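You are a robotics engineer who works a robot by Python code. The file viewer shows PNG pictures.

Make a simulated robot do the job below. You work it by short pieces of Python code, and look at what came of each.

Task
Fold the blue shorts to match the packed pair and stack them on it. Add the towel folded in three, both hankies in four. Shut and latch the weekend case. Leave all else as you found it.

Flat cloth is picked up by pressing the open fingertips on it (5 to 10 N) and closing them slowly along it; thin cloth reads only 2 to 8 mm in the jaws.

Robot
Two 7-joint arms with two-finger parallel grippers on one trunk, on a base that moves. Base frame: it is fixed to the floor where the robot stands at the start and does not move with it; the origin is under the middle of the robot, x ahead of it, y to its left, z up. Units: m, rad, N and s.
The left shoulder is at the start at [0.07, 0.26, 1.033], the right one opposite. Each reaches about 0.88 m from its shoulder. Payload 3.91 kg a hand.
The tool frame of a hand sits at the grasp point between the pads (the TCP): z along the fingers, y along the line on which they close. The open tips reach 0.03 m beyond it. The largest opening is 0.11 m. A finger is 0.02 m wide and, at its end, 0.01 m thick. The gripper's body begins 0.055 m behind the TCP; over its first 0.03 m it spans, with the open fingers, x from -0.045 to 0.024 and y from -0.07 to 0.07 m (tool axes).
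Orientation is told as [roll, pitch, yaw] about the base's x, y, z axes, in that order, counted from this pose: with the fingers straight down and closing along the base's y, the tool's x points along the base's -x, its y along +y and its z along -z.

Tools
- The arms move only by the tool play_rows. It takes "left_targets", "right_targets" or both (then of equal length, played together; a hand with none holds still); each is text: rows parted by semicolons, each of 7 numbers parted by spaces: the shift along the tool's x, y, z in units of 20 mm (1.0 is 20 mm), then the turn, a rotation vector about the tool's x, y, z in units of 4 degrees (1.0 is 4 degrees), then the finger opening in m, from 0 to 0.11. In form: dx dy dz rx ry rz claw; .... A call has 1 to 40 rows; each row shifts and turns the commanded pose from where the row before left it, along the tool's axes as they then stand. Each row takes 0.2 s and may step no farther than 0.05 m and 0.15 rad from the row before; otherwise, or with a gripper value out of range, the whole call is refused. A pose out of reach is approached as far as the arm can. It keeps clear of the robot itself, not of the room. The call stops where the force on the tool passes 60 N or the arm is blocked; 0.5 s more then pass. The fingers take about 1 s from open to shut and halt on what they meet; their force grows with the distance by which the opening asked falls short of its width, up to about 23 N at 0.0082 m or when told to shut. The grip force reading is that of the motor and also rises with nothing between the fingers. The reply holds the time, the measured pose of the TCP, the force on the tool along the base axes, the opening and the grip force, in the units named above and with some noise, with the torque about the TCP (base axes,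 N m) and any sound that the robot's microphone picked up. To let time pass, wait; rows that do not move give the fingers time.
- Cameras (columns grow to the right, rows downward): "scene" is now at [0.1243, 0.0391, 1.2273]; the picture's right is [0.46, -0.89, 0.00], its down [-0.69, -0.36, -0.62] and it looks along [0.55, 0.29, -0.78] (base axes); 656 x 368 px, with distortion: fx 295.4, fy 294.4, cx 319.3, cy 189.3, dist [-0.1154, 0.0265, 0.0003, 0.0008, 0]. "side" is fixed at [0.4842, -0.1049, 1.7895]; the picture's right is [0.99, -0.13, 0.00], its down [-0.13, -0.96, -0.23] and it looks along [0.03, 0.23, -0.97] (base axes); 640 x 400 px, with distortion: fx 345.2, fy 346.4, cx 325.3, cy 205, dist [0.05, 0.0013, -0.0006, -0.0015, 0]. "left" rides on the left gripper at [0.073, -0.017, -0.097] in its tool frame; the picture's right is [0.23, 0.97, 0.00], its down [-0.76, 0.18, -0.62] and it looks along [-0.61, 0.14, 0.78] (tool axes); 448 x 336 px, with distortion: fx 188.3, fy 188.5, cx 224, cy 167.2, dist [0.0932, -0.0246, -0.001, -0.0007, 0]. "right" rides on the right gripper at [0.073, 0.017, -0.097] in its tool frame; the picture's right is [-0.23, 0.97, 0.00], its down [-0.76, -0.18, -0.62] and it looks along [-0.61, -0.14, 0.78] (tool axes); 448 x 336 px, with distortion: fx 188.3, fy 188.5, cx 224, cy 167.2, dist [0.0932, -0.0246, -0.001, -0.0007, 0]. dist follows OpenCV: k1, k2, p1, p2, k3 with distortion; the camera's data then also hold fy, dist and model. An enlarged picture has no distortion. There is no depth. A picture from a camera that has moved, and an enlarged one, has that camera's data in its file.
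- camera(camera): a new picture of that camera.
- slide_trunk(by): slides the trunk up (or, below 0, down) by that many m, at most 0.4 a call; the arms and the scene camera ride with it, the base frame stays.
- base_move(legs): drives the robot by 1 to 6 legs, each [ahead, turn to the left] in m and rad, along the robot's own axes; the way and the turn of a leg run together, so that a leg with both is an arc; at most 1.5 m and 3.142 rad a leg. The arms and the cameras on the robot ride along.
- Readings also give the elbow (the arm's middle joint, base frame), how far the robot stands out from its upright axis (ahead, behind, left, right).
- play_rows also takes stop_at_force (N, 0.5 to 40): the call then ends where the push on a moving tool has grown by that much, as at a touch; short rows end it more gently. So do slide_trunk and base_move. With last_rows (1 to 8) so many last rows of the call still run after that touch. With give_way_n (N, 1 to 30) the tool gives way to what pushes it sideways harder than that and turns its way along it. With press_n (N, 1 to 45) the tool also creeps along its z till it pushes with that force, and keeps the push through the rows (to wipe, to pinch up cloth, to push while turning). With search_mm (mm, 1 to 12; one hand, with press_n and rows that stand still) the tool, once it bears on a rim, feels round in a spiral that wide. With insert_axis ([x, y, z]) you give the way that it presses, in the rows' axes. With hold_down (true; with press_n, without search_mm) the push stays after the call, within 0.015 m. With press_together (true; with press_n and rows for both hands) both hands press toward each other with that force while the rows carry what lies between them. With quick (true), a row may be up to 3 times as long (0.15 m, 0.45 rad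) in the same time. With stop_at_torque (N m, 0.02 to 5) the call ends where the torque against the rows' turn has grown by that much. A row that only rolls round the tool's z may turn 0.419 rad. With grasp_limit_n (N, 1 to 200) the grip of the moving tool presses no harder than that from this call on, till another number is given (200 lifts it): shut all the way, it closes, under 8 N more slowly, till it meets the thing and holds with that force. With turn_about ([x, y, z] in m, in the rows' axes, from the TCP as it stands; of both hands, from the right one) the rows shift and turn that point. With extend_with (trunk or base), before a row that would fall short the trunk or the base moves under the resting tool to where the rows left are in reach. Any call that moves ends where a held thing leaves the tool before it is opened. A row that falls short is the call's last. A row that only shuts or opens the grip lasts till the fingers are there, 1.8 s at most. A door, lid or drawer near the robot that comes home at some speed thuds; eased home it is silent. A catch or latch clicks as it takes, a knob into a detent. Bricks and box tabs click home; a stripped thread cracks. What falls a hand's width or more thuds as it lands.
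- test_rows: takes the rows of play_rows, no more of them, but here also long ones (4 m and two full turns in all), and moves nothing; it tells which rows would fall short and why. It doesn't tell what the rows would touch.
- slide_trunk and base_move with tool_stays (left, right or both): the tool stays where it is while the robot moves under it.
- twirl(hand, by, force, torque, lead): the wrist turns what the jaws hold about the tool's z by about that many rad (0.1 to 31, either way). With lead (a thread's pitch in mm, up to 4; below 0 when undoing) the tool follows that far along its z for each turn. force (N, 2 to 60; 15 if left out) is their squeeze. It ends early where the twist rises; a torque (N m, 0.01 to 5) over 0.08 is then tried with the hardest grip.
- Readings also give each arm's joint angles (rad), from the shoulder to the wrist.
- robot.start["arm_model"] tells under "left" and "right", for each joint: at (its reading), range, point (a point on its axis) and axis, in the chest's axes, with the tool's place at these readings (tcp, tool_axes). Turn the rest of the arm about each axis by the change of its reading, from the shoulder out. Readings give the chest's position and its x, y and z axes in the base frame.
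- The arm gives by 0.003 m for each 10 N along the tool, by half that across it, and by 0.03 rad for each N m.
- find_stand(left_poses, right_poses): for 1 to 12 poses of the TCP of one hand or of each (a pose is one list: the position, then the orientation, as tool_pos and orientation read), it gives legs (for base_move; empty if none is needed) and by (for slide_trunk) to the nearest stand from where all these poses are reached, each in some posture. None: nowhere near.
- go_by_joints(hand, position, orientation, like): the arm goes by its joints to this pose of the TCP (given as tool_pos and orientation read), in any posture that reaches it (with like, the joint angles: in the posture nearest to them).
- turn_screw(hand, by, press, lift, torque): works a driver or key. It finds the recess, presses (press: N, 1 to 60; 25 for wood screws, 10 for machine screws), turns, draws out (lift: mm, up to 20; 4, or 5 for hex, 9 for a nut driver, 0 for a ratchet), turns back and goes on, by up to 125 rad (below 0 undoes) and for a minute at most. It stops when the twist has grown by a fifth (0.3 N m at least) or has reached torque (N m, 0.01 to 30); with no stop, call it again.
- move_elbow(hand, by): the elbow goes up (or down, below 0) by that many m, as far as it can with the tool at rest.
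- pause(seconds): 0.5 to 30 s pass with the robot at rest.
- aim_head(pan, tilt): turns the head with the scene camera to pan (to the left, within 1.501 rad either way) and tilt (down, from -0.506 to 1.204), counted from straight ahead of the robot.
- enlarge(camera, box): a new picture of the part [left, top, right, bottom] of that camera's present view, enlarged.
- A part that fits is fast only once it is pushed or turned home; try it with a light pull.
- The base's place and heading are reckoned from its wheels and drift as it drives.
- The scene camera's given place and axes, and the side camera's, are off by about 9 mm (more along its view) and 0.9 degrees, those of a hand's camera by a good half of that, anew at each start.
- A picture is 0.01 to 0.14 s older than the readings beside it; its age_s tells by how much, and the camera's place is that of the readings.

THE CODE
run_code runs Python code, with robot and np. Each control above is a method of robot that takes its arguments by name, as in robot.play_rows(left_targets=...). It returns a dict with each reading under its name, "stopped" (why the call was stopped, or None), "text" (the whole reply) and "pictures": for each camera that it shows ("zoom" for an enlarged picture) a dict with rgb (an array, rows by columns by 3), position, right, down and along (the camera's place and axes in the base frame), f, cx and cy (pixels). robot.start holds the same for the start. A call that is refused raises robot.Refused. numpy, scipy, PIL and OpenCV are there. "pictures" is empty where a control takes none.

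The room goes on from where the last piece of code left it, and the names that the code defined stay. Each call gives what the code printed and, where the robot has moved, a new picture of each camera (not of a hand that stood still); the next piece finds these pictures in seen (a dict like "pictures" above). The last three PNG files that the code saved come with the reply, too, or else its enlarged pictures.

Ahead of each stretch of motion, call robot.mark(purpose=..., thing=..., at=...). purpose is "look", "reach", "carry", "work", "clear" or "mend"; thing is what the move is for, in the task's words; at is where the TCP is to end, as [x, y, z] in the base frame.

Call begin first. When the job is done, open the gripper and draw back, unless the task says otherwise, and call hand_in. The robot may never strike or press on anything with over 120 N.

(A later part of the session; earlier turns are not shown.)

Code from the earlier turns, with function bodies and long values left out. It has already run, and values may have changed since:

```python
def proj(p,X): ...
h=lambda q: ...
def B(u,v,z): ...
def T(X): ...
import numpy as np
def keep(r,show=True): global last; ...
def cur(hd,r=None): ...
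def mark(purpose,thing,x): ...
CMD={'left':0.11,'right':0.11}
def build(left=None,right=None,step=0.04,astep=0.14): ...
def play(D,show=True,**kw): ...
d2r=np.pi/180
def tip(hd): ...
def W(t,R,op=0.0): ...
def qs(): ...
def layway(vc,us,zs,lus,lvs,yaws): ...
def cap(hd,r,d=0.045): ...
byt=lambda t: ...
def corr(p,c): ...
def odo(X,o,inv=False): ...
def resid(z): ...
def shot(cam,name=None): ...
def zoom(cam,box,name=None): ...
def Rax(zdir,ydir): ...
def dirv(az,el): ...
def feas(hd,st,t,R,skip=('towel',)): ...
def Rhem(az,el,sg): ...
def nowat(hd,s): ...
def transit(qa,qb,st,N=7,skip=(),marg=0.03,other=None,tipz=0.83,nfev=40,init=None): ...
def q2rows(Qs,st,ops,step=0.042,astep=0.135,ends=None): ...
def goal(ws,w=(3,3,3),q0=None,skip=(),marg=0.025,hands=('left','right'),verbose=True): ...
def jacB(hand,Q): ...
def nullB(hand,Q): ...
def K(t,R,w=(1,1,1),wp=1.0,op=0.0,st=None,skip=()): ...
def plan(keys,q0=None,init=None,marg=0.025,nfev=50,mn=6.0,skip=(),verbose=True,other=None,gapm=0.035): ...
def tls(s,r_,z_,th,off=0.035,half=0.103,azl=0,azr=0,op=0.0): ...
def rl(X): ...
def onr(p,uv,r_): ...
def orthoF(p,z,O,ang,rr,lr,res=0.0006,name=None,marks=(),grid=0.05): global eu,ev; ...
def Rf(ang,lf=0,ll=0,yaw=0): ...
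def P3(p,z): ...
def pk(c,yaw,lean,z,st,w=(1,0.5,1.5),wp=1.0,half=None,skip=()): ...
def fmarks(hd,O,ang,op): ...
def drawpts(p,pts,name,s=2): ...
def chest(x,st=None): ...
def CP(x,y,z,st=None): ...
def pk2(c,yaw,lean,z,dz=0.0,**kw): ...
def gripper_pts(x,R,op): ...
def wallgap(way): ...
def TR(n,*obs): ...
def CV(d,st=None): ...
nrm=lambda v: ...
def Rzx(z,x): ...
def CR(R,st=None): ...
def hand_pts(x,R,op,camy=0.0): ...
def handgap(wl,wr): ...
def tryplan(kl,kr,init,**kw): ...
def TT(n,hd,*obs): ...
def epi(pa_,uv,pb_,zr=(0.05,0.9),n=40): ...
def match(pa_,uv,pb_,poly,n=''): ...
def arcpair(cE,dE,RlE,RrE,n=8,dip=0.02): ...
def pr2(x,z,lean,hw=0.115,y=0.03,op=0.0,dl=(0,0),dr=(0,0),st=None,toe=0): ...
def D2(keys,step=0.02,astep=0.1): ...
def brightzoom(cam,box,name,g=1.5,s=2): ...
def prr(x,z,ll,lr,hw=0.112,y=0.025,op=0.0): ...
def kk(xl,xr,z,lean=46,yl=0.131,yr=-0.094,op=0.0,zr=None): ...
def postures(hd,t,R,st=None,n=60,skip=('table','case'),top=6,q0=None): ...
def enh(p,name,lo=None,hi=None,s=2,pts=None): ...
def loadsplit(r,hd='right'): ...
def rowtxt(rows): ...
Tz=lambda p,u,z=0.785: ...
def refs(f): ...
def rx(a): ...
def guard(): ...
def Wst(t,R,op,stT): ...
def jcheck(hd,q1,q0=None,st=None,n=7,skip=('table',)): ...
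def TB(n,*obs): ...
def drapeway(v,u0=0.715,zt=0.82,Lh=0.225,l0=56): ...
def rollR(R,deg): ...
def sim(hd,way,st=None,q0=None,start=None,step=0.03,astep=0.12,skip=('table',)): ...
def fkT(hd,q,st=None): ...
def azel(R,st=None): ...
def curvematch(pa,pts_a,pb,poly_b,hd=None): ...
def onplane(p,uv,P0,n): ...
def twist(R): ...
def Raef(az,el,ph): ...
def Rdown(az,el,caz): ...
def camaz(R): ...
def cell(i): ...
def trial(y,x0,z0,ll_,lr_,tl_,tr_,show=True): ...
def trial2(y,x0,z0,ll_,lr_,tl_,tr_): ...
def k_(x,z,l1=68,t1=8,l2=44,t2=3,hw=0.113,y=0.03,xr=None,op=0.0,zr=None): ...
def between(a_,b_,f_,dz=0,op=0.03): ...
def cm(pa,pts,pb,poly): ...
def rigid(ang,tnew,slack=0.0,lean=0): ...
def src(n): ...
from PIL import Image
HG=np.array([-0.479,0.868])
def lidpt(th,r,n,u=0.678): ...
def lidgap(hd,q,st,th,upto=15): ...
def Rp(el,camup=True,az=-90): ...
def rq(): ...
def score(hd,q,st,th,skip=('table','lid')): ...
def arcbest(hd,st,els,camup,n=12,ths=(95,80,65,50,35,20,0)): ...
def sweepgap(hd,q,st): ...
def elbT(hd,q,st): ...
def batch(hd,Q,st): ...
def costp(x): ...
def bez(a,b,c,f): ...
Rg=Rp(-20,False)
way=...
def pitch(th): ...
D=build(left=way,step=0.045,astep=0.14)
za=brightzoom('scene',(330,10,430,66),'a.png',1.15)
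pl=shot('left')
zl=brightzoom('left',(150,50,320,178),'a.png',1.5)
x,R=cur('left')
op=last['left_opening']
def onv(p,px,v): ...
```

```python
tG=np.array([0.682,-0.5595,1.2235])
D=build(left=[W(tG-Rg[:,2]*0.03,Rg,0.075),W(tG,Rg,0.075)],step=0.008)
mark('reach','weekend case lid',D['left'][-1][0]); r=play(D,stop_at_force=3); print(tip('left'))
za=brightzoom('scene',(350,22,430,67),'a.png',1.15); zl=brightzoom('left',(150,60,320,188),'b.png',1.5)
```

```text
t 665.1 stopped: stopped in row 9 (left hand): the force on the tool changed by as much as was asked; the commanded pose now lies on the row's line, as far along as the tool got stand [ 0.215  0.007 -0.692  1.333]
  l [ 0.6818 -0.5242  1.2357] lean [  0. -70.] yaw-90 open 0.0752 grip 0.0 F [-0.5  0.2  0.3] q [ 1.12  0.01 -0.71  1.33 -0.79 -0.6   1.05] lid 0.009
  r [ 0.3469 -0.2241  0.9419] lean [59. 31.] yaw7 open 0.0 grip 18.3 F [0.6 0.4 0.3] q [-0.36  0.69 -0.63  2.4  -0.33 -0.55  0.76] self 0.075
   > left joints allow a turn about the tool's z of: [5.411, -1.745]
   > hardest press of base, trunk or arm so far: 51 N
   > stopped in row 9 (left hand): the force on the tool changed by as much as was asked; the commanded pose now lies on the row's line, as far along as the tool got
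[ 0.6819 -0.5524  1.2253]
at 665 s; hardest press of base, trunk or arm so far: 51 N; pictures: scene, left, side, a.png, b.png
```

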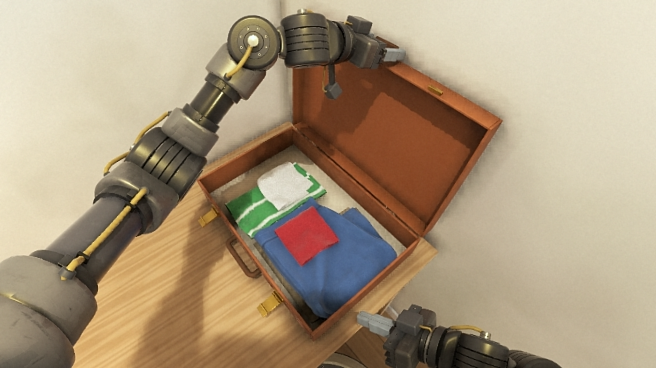

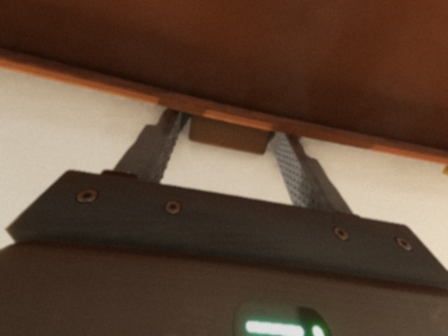

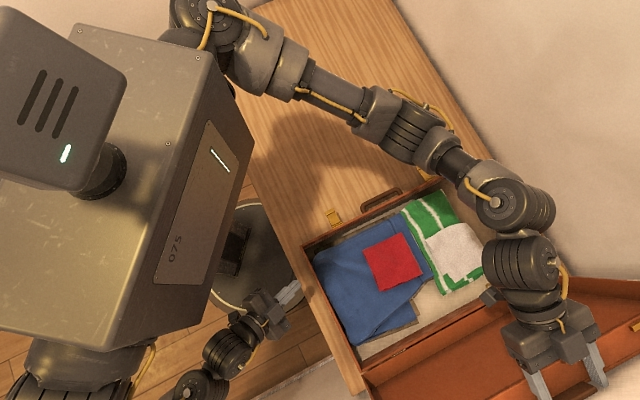

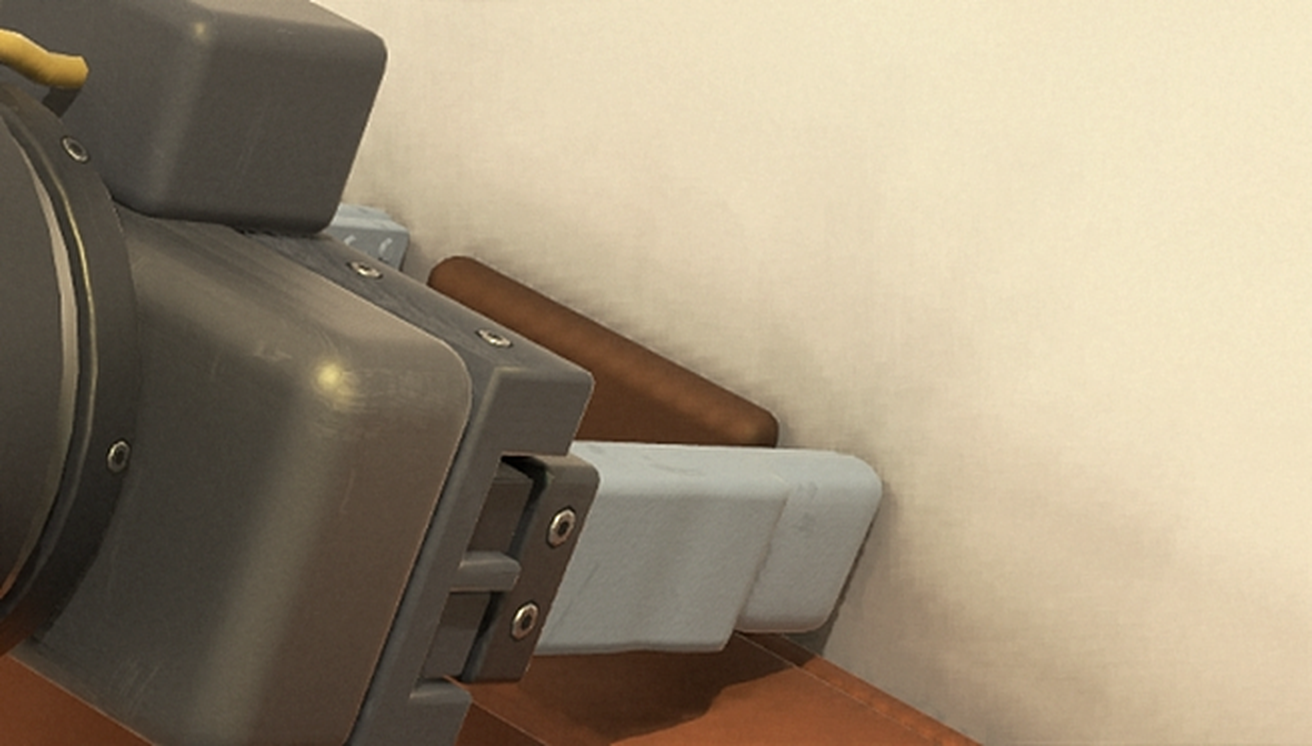

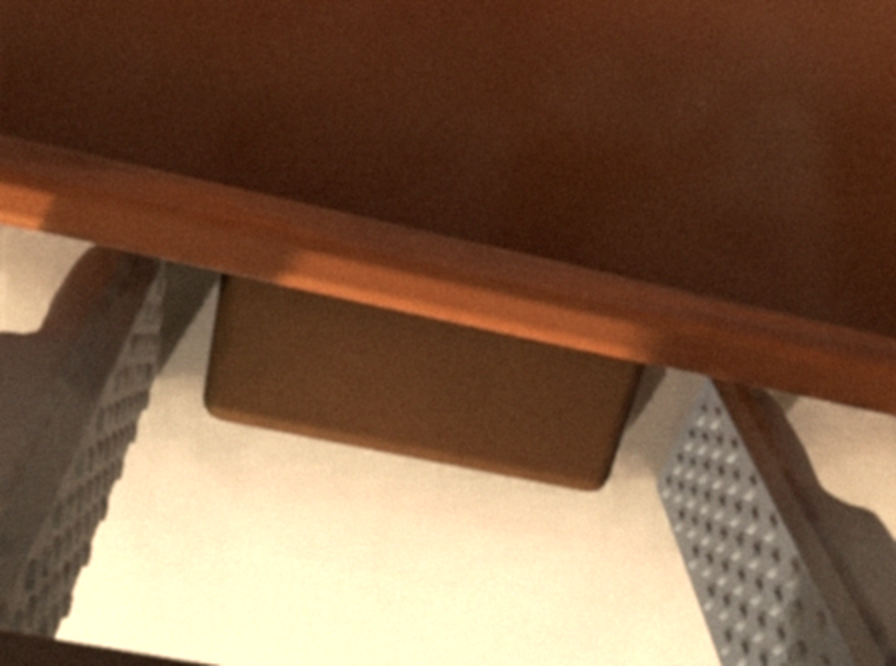

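```python
Rg2=Rp(-7,False); tG2=np.array([0.6815,-0.5545,1.2238])
D=build(left=[W(tG2,Rg2,0.068)],step=0.004,astep=0.06)
r=play(D,stop_at_force=5); print(tip('left'))
x,R=cur('left')
r=keep(robot.play_rows(left_targets='0 0 0 0 0 0 0.0; 0 0 0 0 0 0 0.0; 0 0 0 0 0 0 0.0')); CMD['left']=0.0
print(tip('left'),T(r['left_moment']))
za=brightzoom('scene',(350,22,430,67),'a.png',1.15); zl=brightzoom('left',(150,60,320,188),'b.png',1.5)
```

```text
t 666.3 stopped: None stand [ 0.215  0.007 -0.692  1.333]
  l [ 0.6816 -0.5249  1.2282] lean [  0. -83.] yaw-90 open 0.0682 grip 0.0 F [-0.6  0.2  0.2] q [ 0.98  0.03 -0.73  1.4  -0.48 -0.46  0.84] lid 0.003
  r [ 0.3469 -0.2243  0.9418] lean [59. 31.] yaw7 open 0.0 grip 18.1 F [ 0.6 -0.   0.4] q [-0.36  0.69 -0.63  2.4  -0.33 -0.55  0.76] self 0.075
   > left joints allow a turn about the tool's z of: [5.061, -1.745]
   > hardest press of base, trunk or arm so far: 51 N
[ 0.6816 -0.5547  1.2246]
t 667.2 stopped: None stand [ 0.214  0.007 -0.692  1.333]
  l [ 0.6812 -0.525   1.2283] lean [  0. -83.] yaw-90 open 0.0598 grip 23.2 F [-1.   0.2  0.5] q [ 0.98  0.03 -0.73  1.4  -0.48 -0.46  0.84] lid 0.003
  r [ 0.3468 -0.2243  0.9418] lean [59. 31.] yaw7 open 0.0 grip 17.9 F [ 0.7 -0.   0.5] q [-0.36  0.69 -0.63  2.4  -0.33 -0.55  0.76] self 0.075
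   > left joints allow a turn about the tool's z of: [5.061, -1.745]
   > hardest press of base, trunk or arm so far: 51 N
[ 0.6812 -0.5547  1.2247] [ 0.0316 -0.0003  0.08  ]
at 667 s; hardest press of base, trunk or arm so far: 51 N; pictures: scene, left, side, a.png, b.png
```

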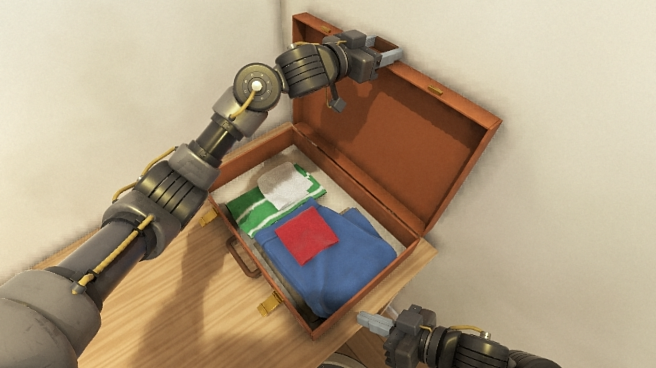

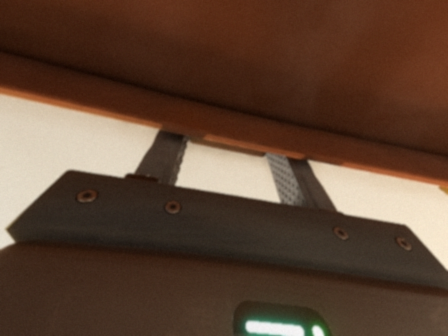

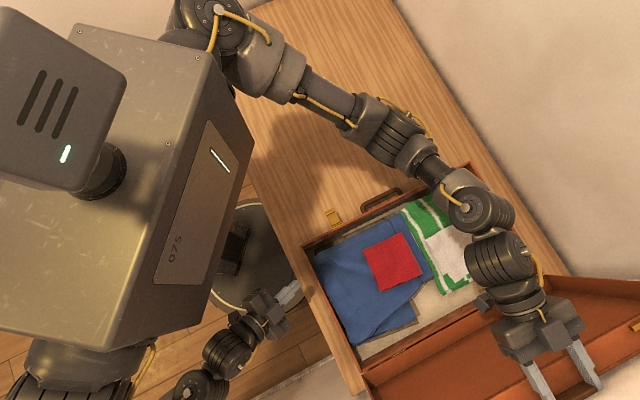

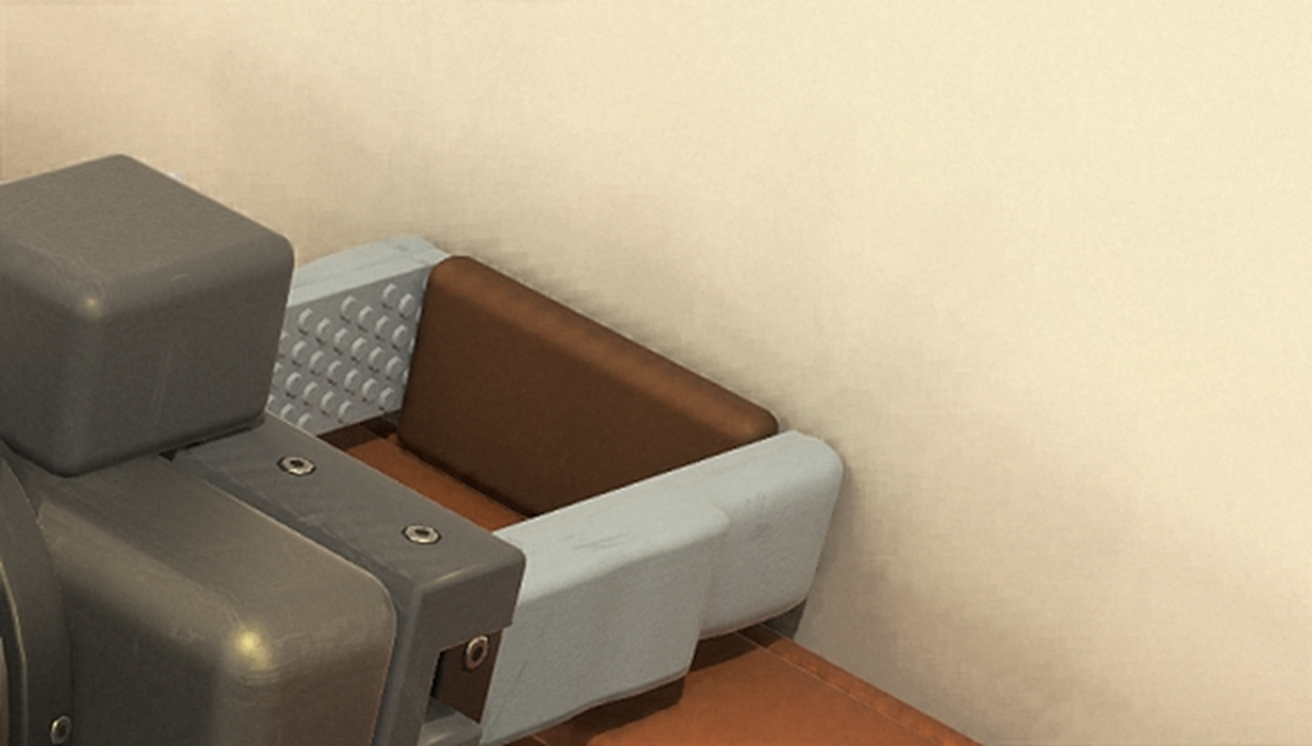

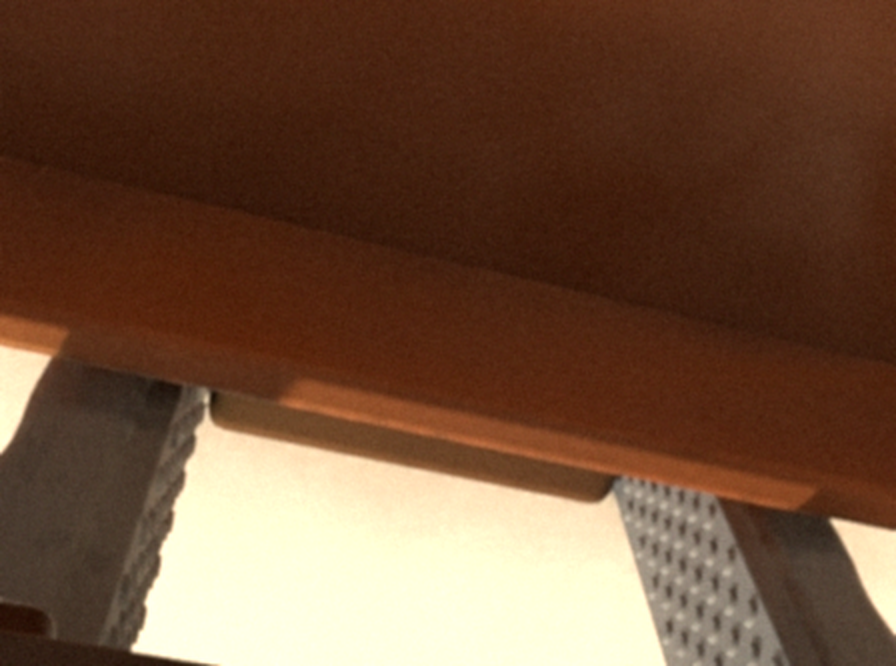

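```python
x,R=cur('left'); PIV=0.027
P0=x+R[:,2]*PIV; rad0=np.hypot(P0[1]-HG[0],P0[2]-HG[1]); ang0=np.degrees(np.arctan2(P0[2]-HG[1],P0[1]-HG[0])); print(P0,rad0,ang0)
def arcW(dth,el,rad=None,u=None):
    a=(ang0-dth)*d2r; rr_=rad0 if rad is None else rad; R=Rp(el,False)
    P=np.array([P0[0] if u is None else u,HG[0]+rr_*np.cos(a),HG[1]+rr_*np.sin(a)]); return (P-R[:,2]*PIV,R,0.0)
def arcF():
    x,R=cur('left'); P=x+R[:,2]*PIV; a=np.arctan2(P[2]-HG[1],P[1]-HG[0]); F=T(last['left_contact_force'])-np.array([-0.6,0.2,0.3])
    print('moved %.1f deg rad %.4f  Frad %.1f Ftan(open+) %.1f Fu %.1f'%(ang0-np.degrees(a),np.hypot(P[1]-HG[0],P[2]-HG[1]),F[1]*np.cos(a)+F[2]*np.sin(a),-F[1]*np.sin(a)+F[2]*np.cos(a),F[0]),'M',T(last['left_moment']).round(2))
way=[arcW(d,-7+d*0.8) for d in np.arange(1.5,15.1,1.5)]
D=build(left=way); mark('work','weekend case lid',way[-1][0]); r=play(D,stop_at_force=12); arcF()
za=brightzoom('scene',(290,10,430,89),'a.png',1.15)
```

```text
[ 0.6812 -0.5518  1.225 ] 0.3643635995492326 101.52021086554558
t 671.5 stopped: None stand [ 0.215  0.006 -0.692  1.333]
  l [ 0.6812 -0.4323  1.2296] lean [-179.  -95.] yaw-90 open 0.0598 grip 23.2 F [-0.4 -3.4  0.1] q [ 0.74  0.2  -0.66  1.75 -0.35 -0.38  0.77] lid 0.097
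  r [ 0.3471 -0.2247  0.9417] lean [59. 31.] yaw7 open 0.0 grip 18.1 F [ 1.  -0.  -0.1] q [-0.36  0.69 -0.63  2.4  -0.33 -0.55  0.76] self 0.075
   > left joints allow a turn about the tool's z of: [4.538, -2.443]
   > hardest press of base, trunk or arm so far: 51 N
moved 14.6 deg rad 0.3646  Frad -0.4 Ftan(open+) 3.6 Fu 0.2 M [-0.2   0.19  0.06]
at 671 s; hardest press of base, trunk or arm so far: 51 N; pictures: scene, left, side, a.png
```

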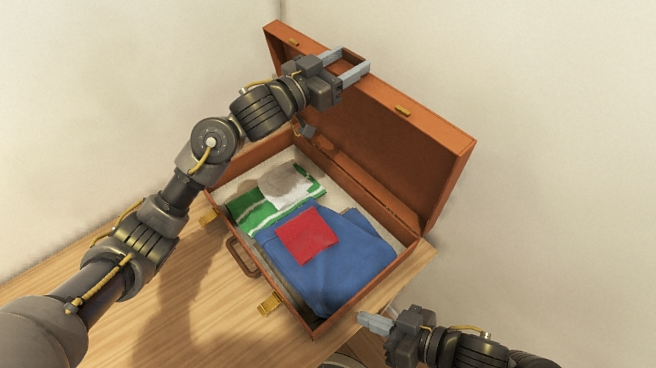

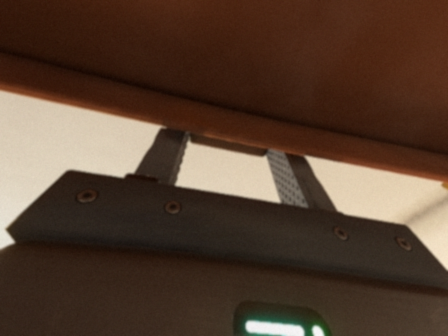

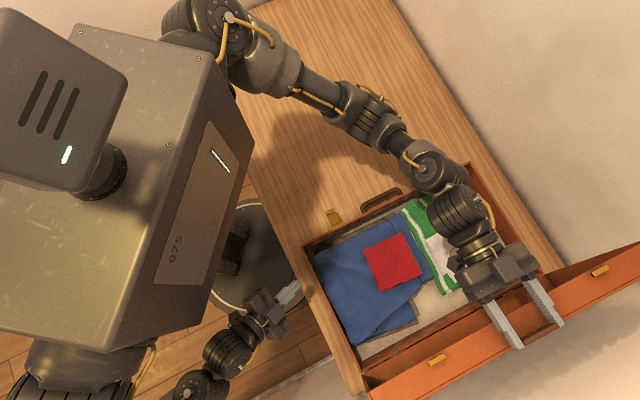

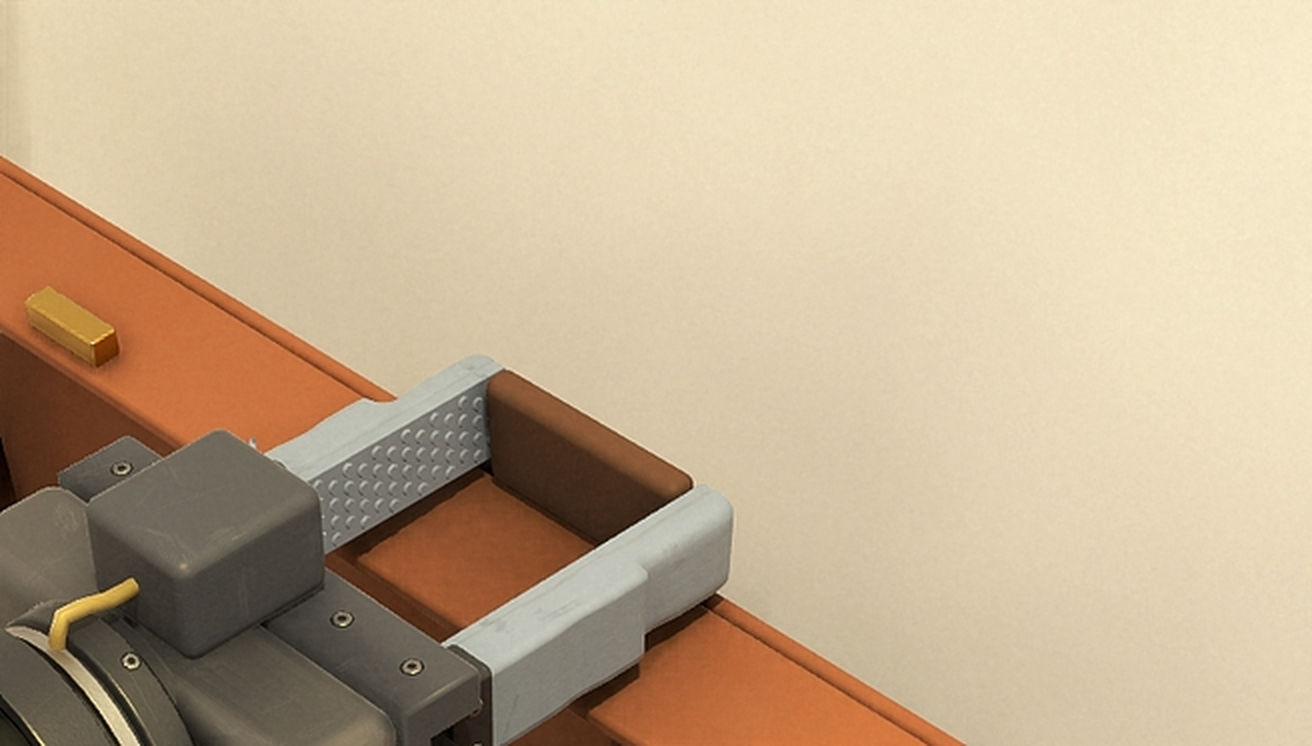

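```python
way=[arcW(d,5) for d in np.arange(17,40.1,2.3)]
D=build(left=way); mark('work','weekend case lid',way[-1][0]); r=play(D); arcF()
c_=proj(seen['scene'],B(*tip('left'))) if False else proj(shot('scene'),B(*tip('left')))
za=brightzoom('scene',(c_[0]-60,c_[1]-34,c_[0]+60,c_[1]+34),'a.png',1.15)
c_=proj(shot('side'),B(*tip('left'))); zb=brightzoom('side',(c_[0]-60,c_[1]-38,c_[0]+60,c_[1]+38),'b.png',1.15)
```

```text
t 674.0 stopped: None stand [ 0.214  0.007 -0.692  1.333]
  l [ 0.6812 -0.2771  1.1858] lean [-179.  -95.] yaw-90 open 0.0598 grip 22.6 F [-2.  -1.4 -0.5] q [ 0.45  0.54 -0.56  2.14 -0.34 -0.31  0.87] cam 0.108
  r [ 0.3468 -0.2244  0.9418] lean [59. 31.] yaw7 open 0.0 grip 18.4 F [ 0.7 -0.   0.1] q [-0.36  0.69 -0.63  2.4  -0.33 -0.55  0.76] self 0.075
   > left joints allow a turn about the tool's z of: [3.84, -2.094]
   > hardest press of base, trunk or arm so far: 51 N
moved 40.2 deg rad 0.3649  Frad -1.5 Ftan(open+) 1.1 Fu -1.4 M [-0.2   0.25  0.08]
at 674 s; hardest press of base, trunk or arm so far: 51 N; pictures: scene, left, side, a.png, b.png
```

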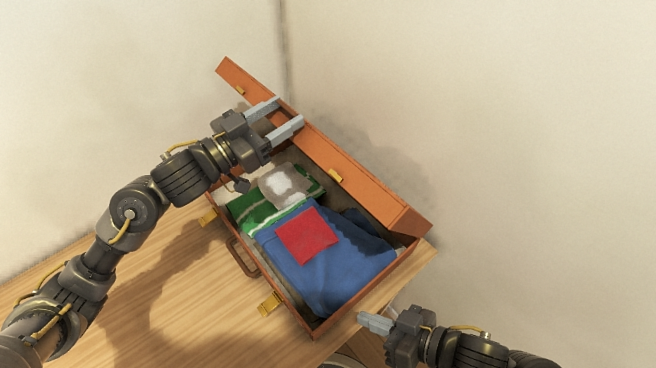

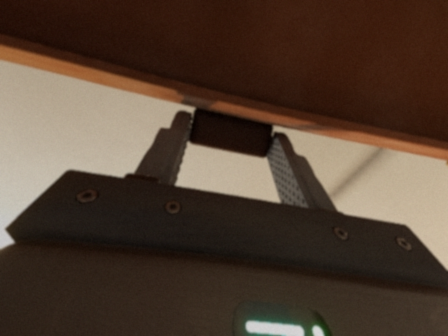

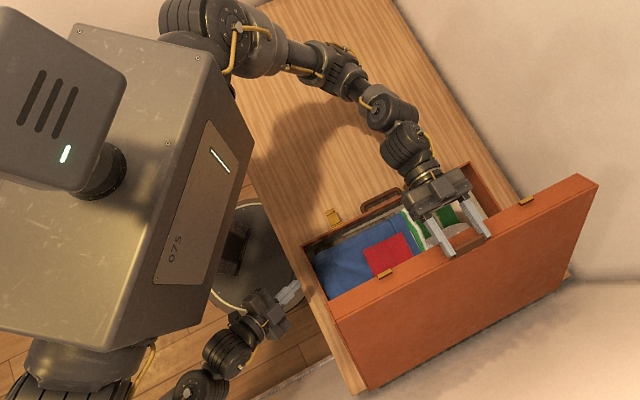

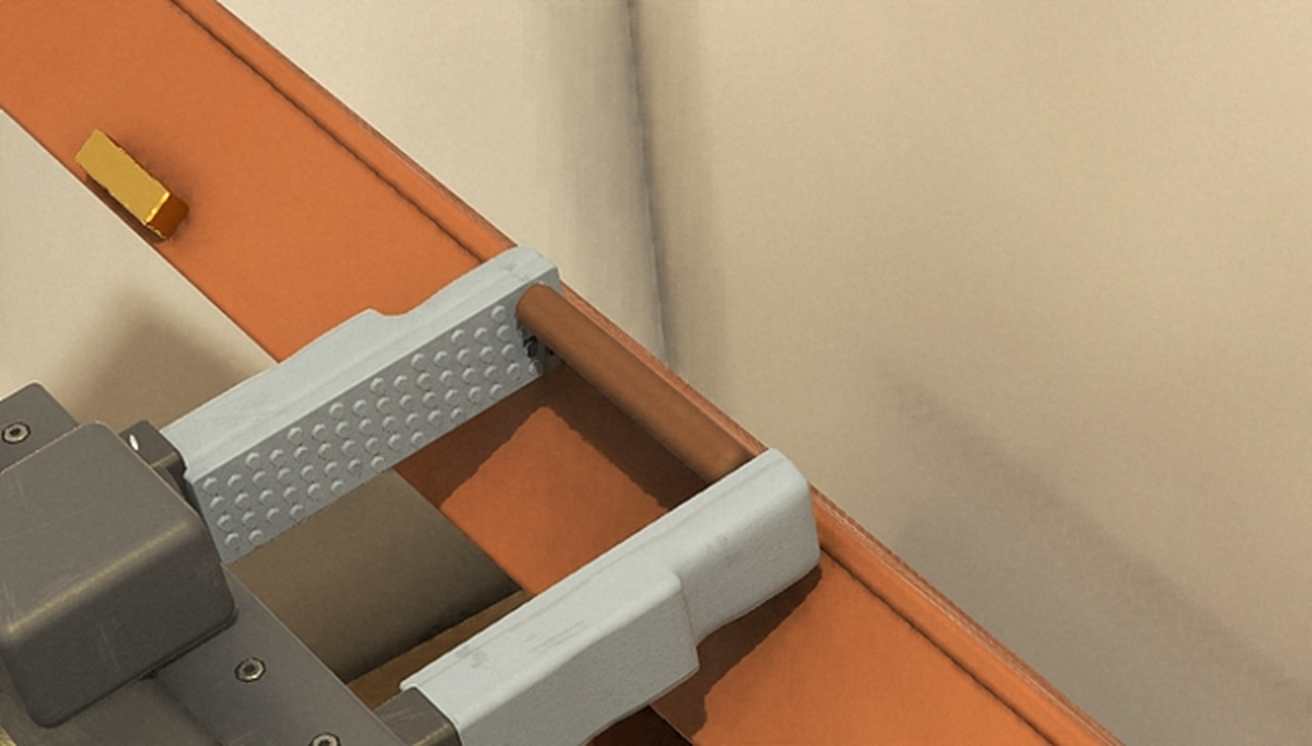

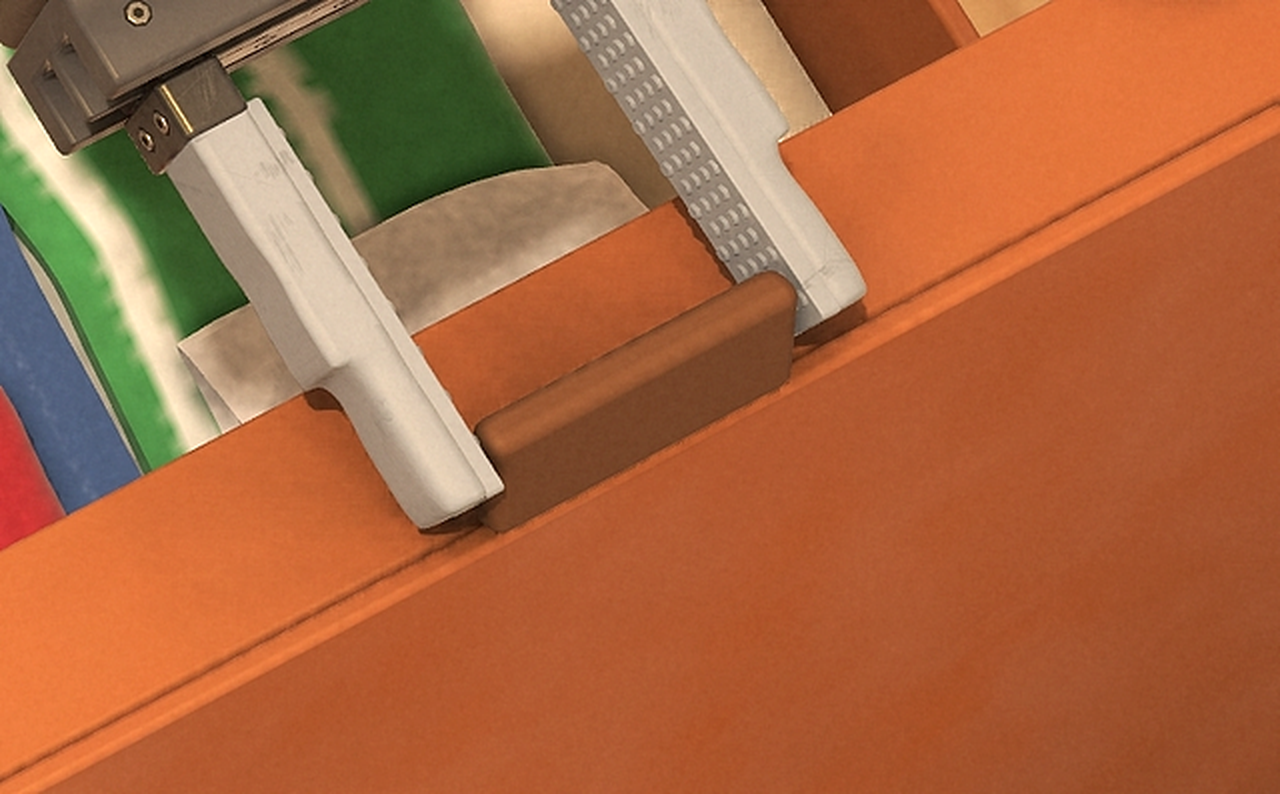

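```python
ds=np.arange(42.5,78,2.5)
way=[arcW(d,5,np.interp(d,[40,78],[0.3644,0.362]),0.6808) for d in ds]
D=build(left=way); mark('work','weekend case lid',way[-1][0]); r=play(D); arcF()
c_=proj(shot('scene'),B(*tip('left')))
za=brightzoom('scene',(c_[0]-60,c_[1]-34,c_[0]+60,c_[1]+34),'a.png',1.15)
c_=proj(shot('side'),B(*tip('left'))); zb=brightzoom('side',(c_[0]-60,c_[1]-38,c_[0]+60,c_[1]+38),'b.png',1.15)
```

```text
t 677.4 stopped: None stand [ 0.214  0.008 -0.692  1.333]
  l [ 0.6813 -0.1166  1.0155] lean [180. -95.] yaw-90 open 0.0597 grip 22.7 F [0.2 4.9 3.5] q [-0.13  0.78 -0.44  2.01 -0.13  0.28  0.59] case 0.099
  r [ 0.3468 -0.2234  0.9421] lean [59. 31.] yaw7 open 0.0 grip 18.6 F [0.7 0.4 0. ] q [-0.36  0.69 -0.63  2.4  -0.33 -0.55  0.76] self 0.075
   > left joints allow a turn about the tool's z of: [3.665, -2.443]
   > hardest press of base, trunk or arm so far: 51 N
moved 77.5 deg rad 0.3674  Frad 5.6 Ftan(open+) 1.0 Fu 0.8 M [-0.14  0.11  0.02]
at 677 s; hardest press of base, trunk or arm so far: 51 N; pictures: scene, left, side, a.png, b.png
```

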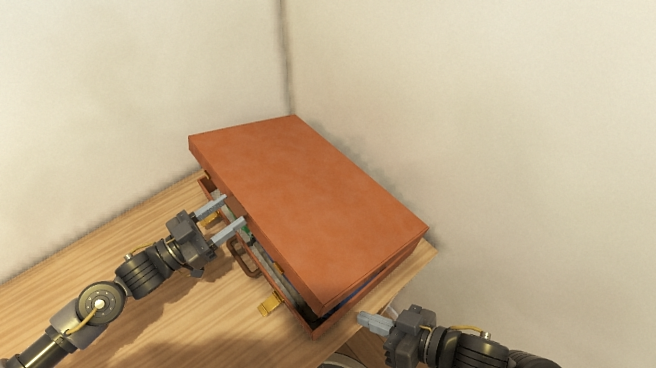

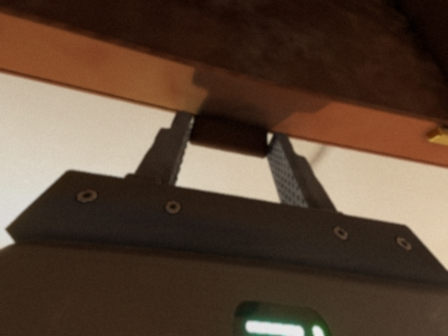

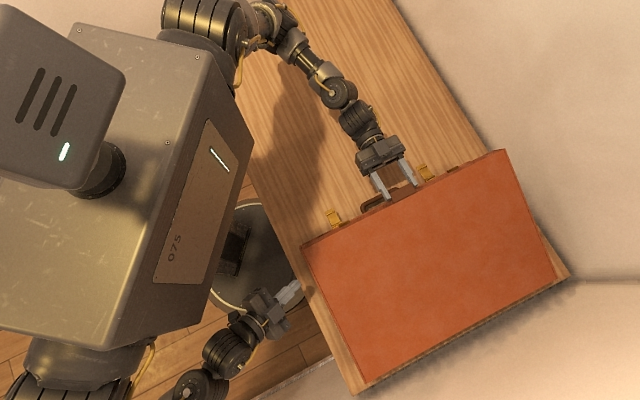

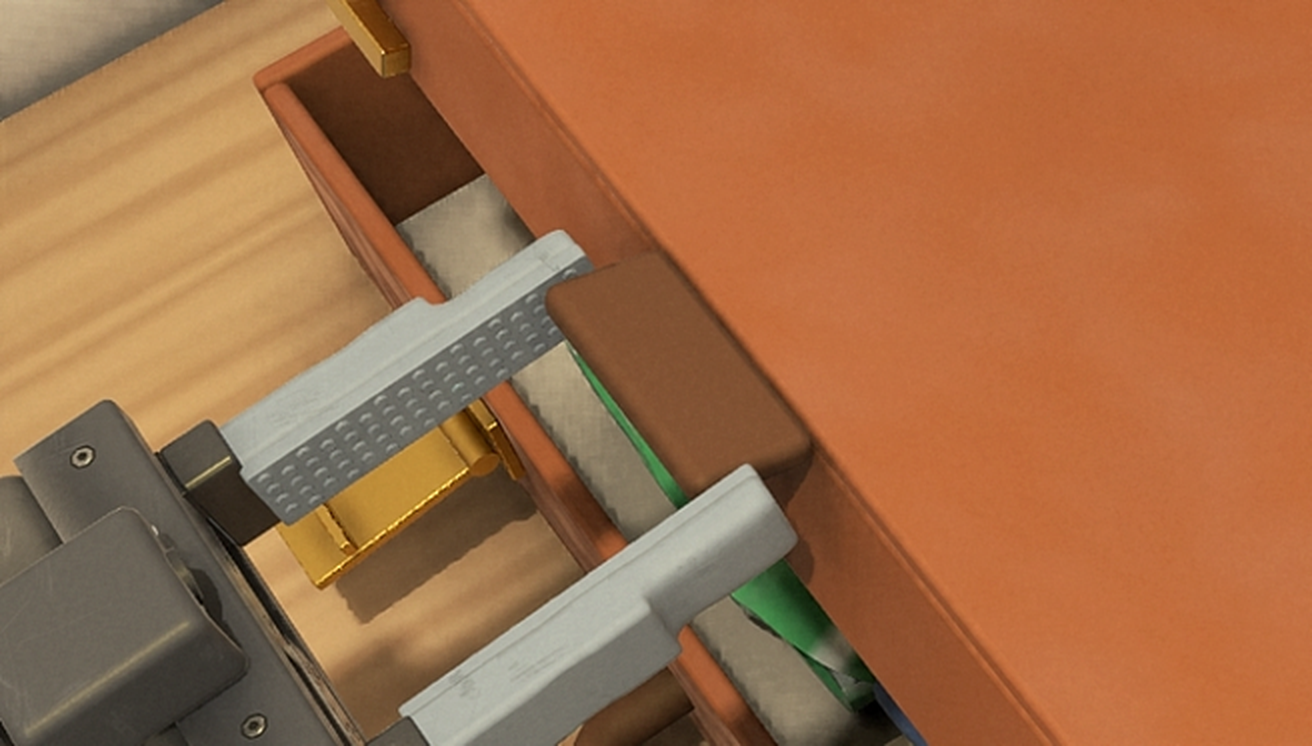

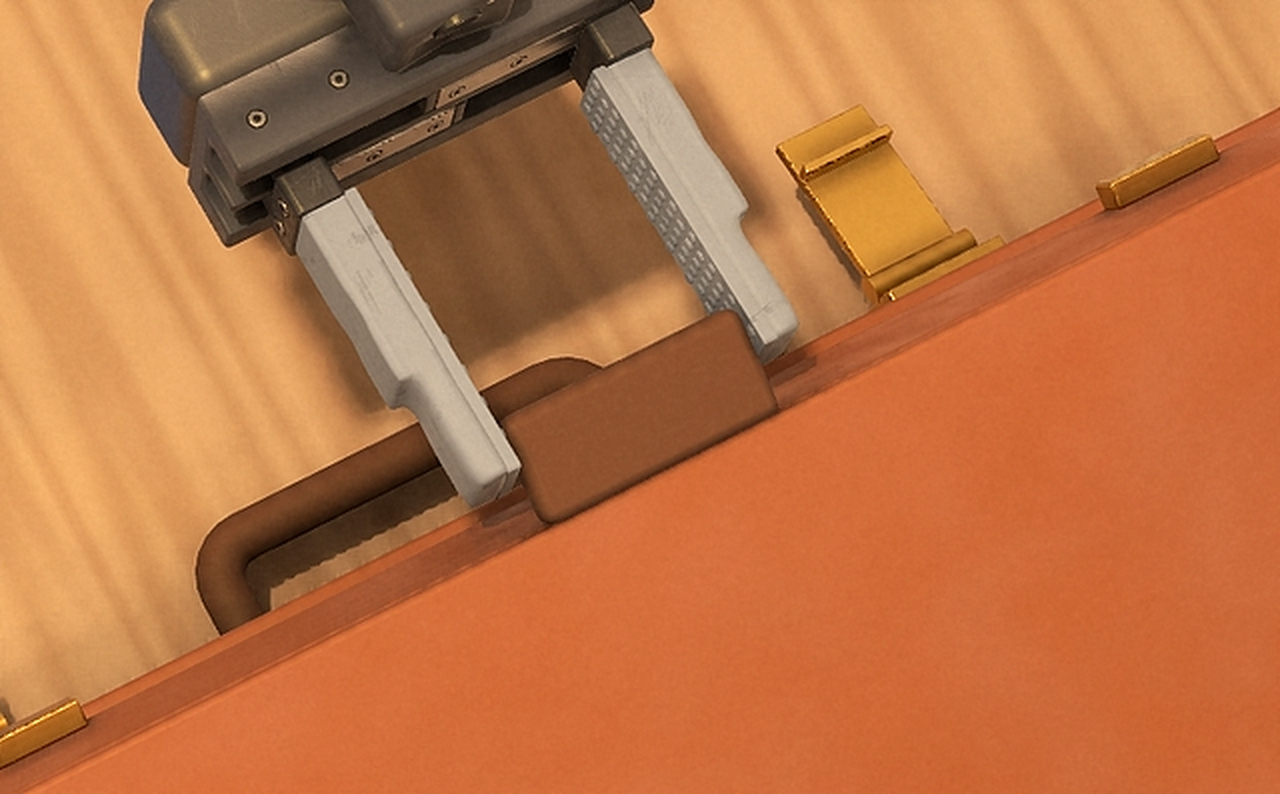

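```python
way=[arcW(d,np.interp(d,[77.5,95],[5,-3]),0.3685,0.6813) for d in np.arange(79.5,88,2.0)]
D=build(left=way); mark('work','weekend case lid',arcW(95,-3,0.3685,0.6813)[0]); r=play(D,show=False); arcF()
way=[arcW(d,np.interp(d,[77.5,95],[5,-3]),0.369,0.6813) for d in np.arange(88.3,98.1,0.8)]
D=build(left=way); r=play(D,stop_at_force=7); arcF(); print(tip('left'))
za=brightzoom('scene',(170,170,350,350),'a.png',1.15)
zb=brightzoom('side',(300,130,500,255),'b.png',1.15)
pl=shot('right'); Image.fromarray(pl['rgb']).resize((896,672),Image.LANCZOS).save('c.png')
```

```text
moved 87.5 deg rad 0.3687  Frad 5.3 Ftan(open+) 0.9 Fu 0.5 M [-0.2  -0.03 -0.04]
t 682.0 stopped: stopped in row 13 (left hand): the force on the tool changed by as much as was asked; the commanded pose now lies on the row's line, as far along as the tool got stand [ 0.215  0.008 -0.692  1.333]
  l [ 0.6812 -0.0834  0.9012] lean [ -1. -87.] yaw-90 open 0.0598 grip 23.1 F [1.6 3.6 1. ] q [-0.16  0.76 -0.52  1.74 -0.16  0.43  0.47] case 0.101
  r [ 0.347  -0.2234  0.9421] lean [59. 31.] yaw7 open 0.0 grip 18.1 F [ 0.7 -0.   0.3] q [-0.36  0.69 -0.63  2.4  -0.33 -0.55  0.76] self 0.075
   > left joints allow a turn about the tool's z of: [3.665, -2.793]
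   > hardest press of base, trunk or arm so far: 51 N
   > stopped in row 13 (left hand): the force on the tool changed by as much as was asked; the commanded pose now lies on the row's line, as far along as the tool got
moved 96.6 deg rad 0.3700  Frad 3.4 Ftan(open+) 0.4 Fu 2.2 M [-0.21  0.01 -0.01]
[ 0.6811 -0.1134  0.8997]
at 682 s; hardest press of base, trunk or arm so far: 51 N; pictures: scene, left, side, a.png, b.png, c.png
```

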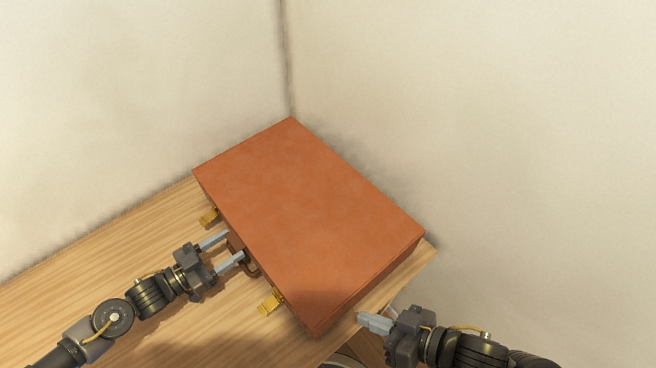

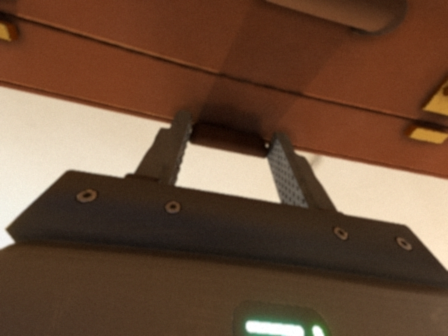

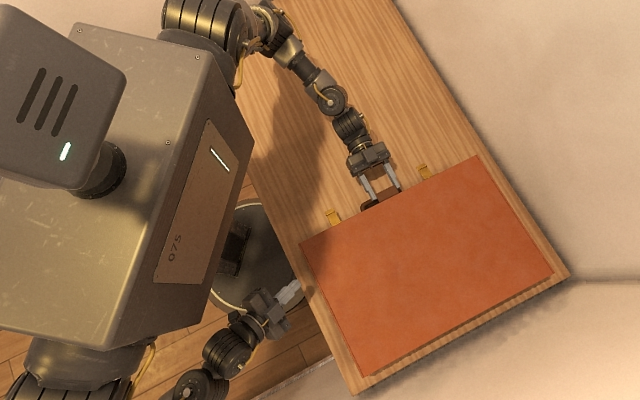

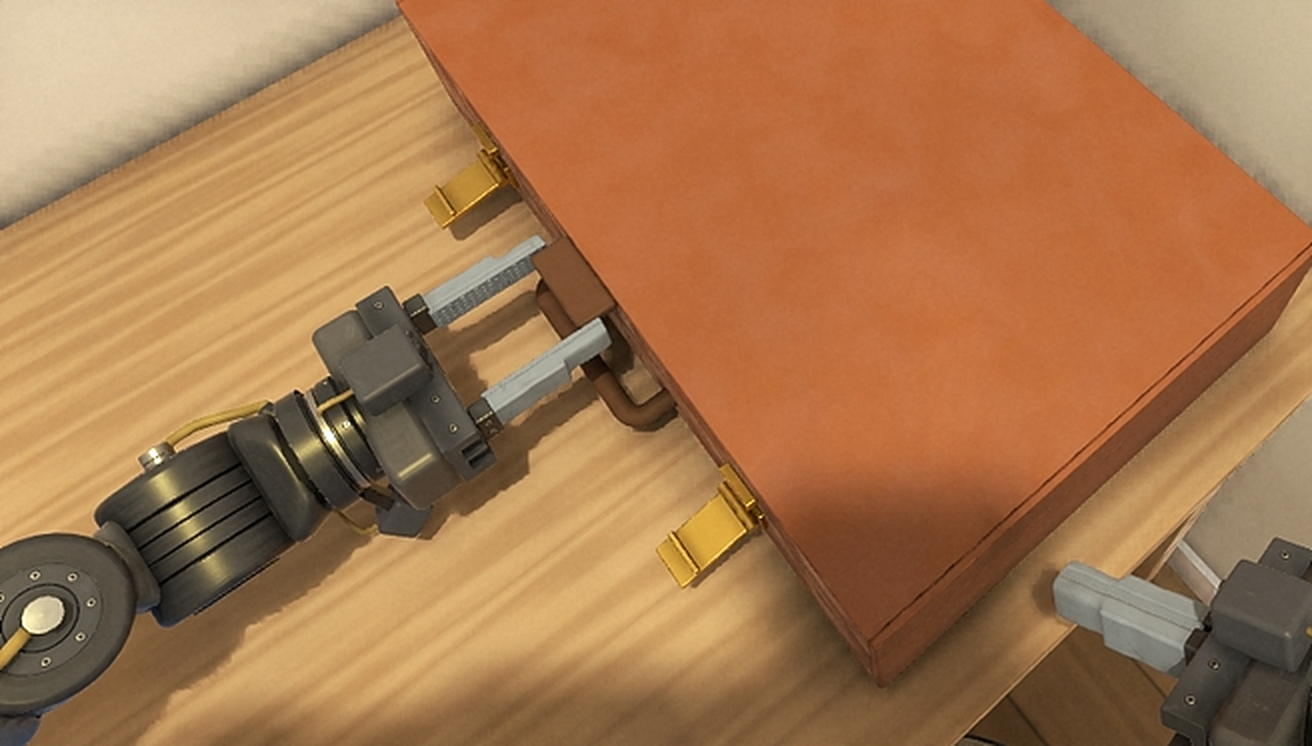

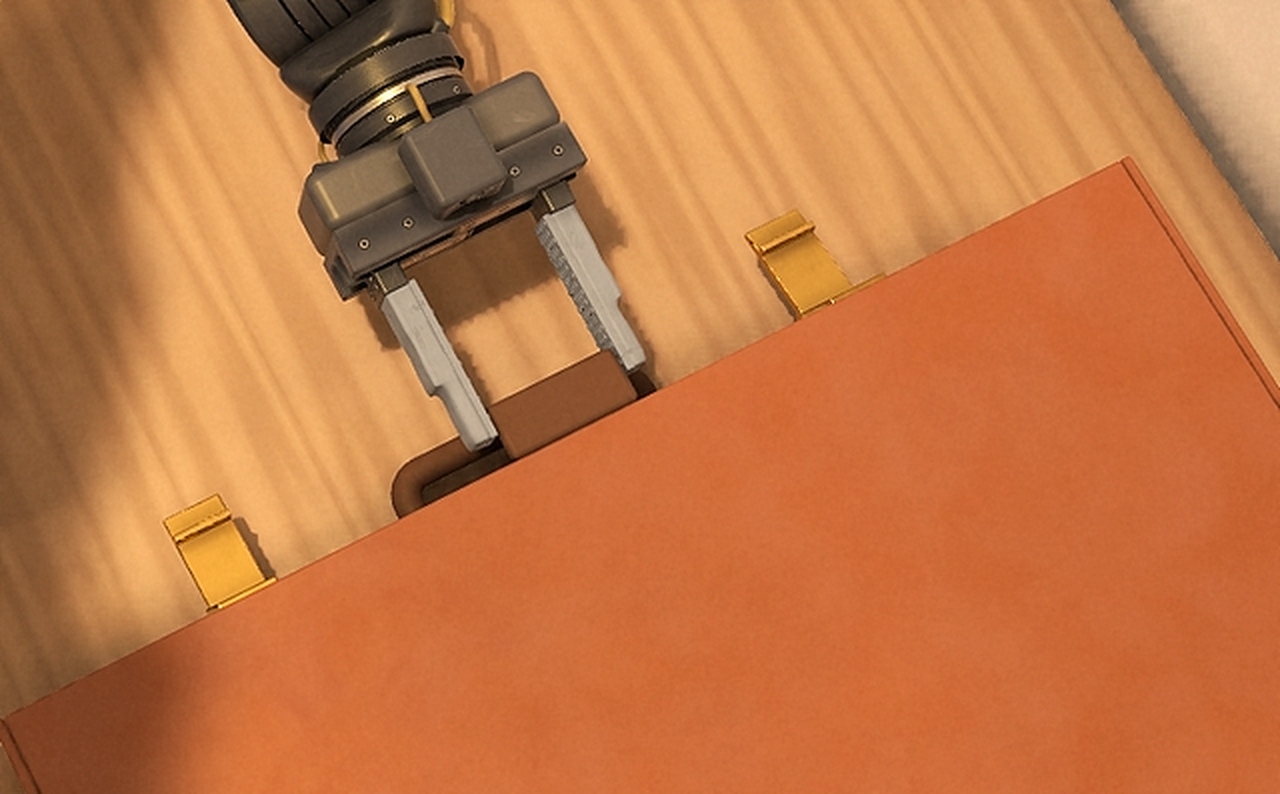

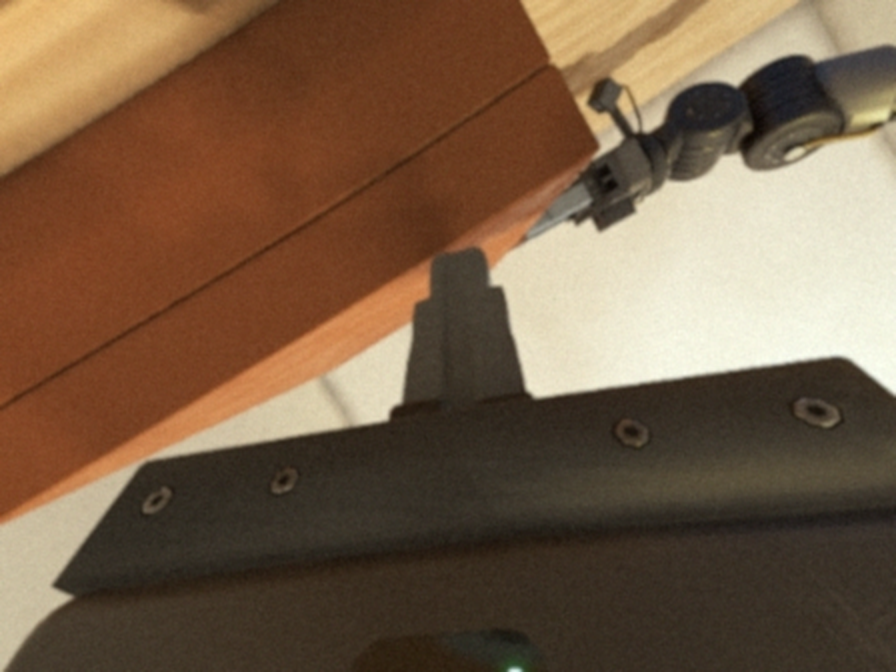

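```python
for n,a,b in (('nearN',(686,587),(163,521)),('nearF',(656,551),(218,494)),('farN',(443,227),(744,235)),('farF',(424,203),(798,209)),('tabN',(579,327),(487,408)),('tabF',(532,254),(608,349)),('lidNF',(872,645),(2,720)),('lidFF',(398,2),(1128,158))):
    TB(n,(za,h(a)),(zb,h(b)))
x,R=cur('left'); op=last['left_opening']
for sy in (-1,1):
    P=x+R@np.array([-0.01,sy*op/2,0.03]); print(P.round(4),(np.array(proj(za,B(*P)))*2).round(0),(np.array(proj(zb,B(*P)))*2).round(0))
zl1=brightzoom('left',(330,20,448,160),'a.png',1.6)
zs1=brightzoom('scene',(245,280,305,325),'b.png',1.1)
```

```text
nearN [ 0.514 -0.071  0.832] [0.001 0.001]
nearF [ 0.543 -0.069  0.826] [0.0019 0.0019]
farN [ 0.811 -0.071  0.837] [0.0021 0.0021]
farF [ 0.843 -0.07   0.828] [0.0022 0.0022]
tabN [ 0.649 -0.102  0.909] [0.0022 0.0022]
tabF [ 0.704 -0.104  0.916] [0.002 0.002]
lidNF [ 0.413 -0.128  0.899] [0.0012 0.0012]
lidFF [ 0.946 -0.129  0.907] [0.0017 0.0017]
[ 0.6512 -0.1138  0.9096] [597. 312.] [506. 423.]
[ 0.711  -0.1139  0.9097] [546. 241.] [632. 361.]
at 682 s; hardest press of base, trunk or arm so far: 51 N; pictures: a.png, b.png
```

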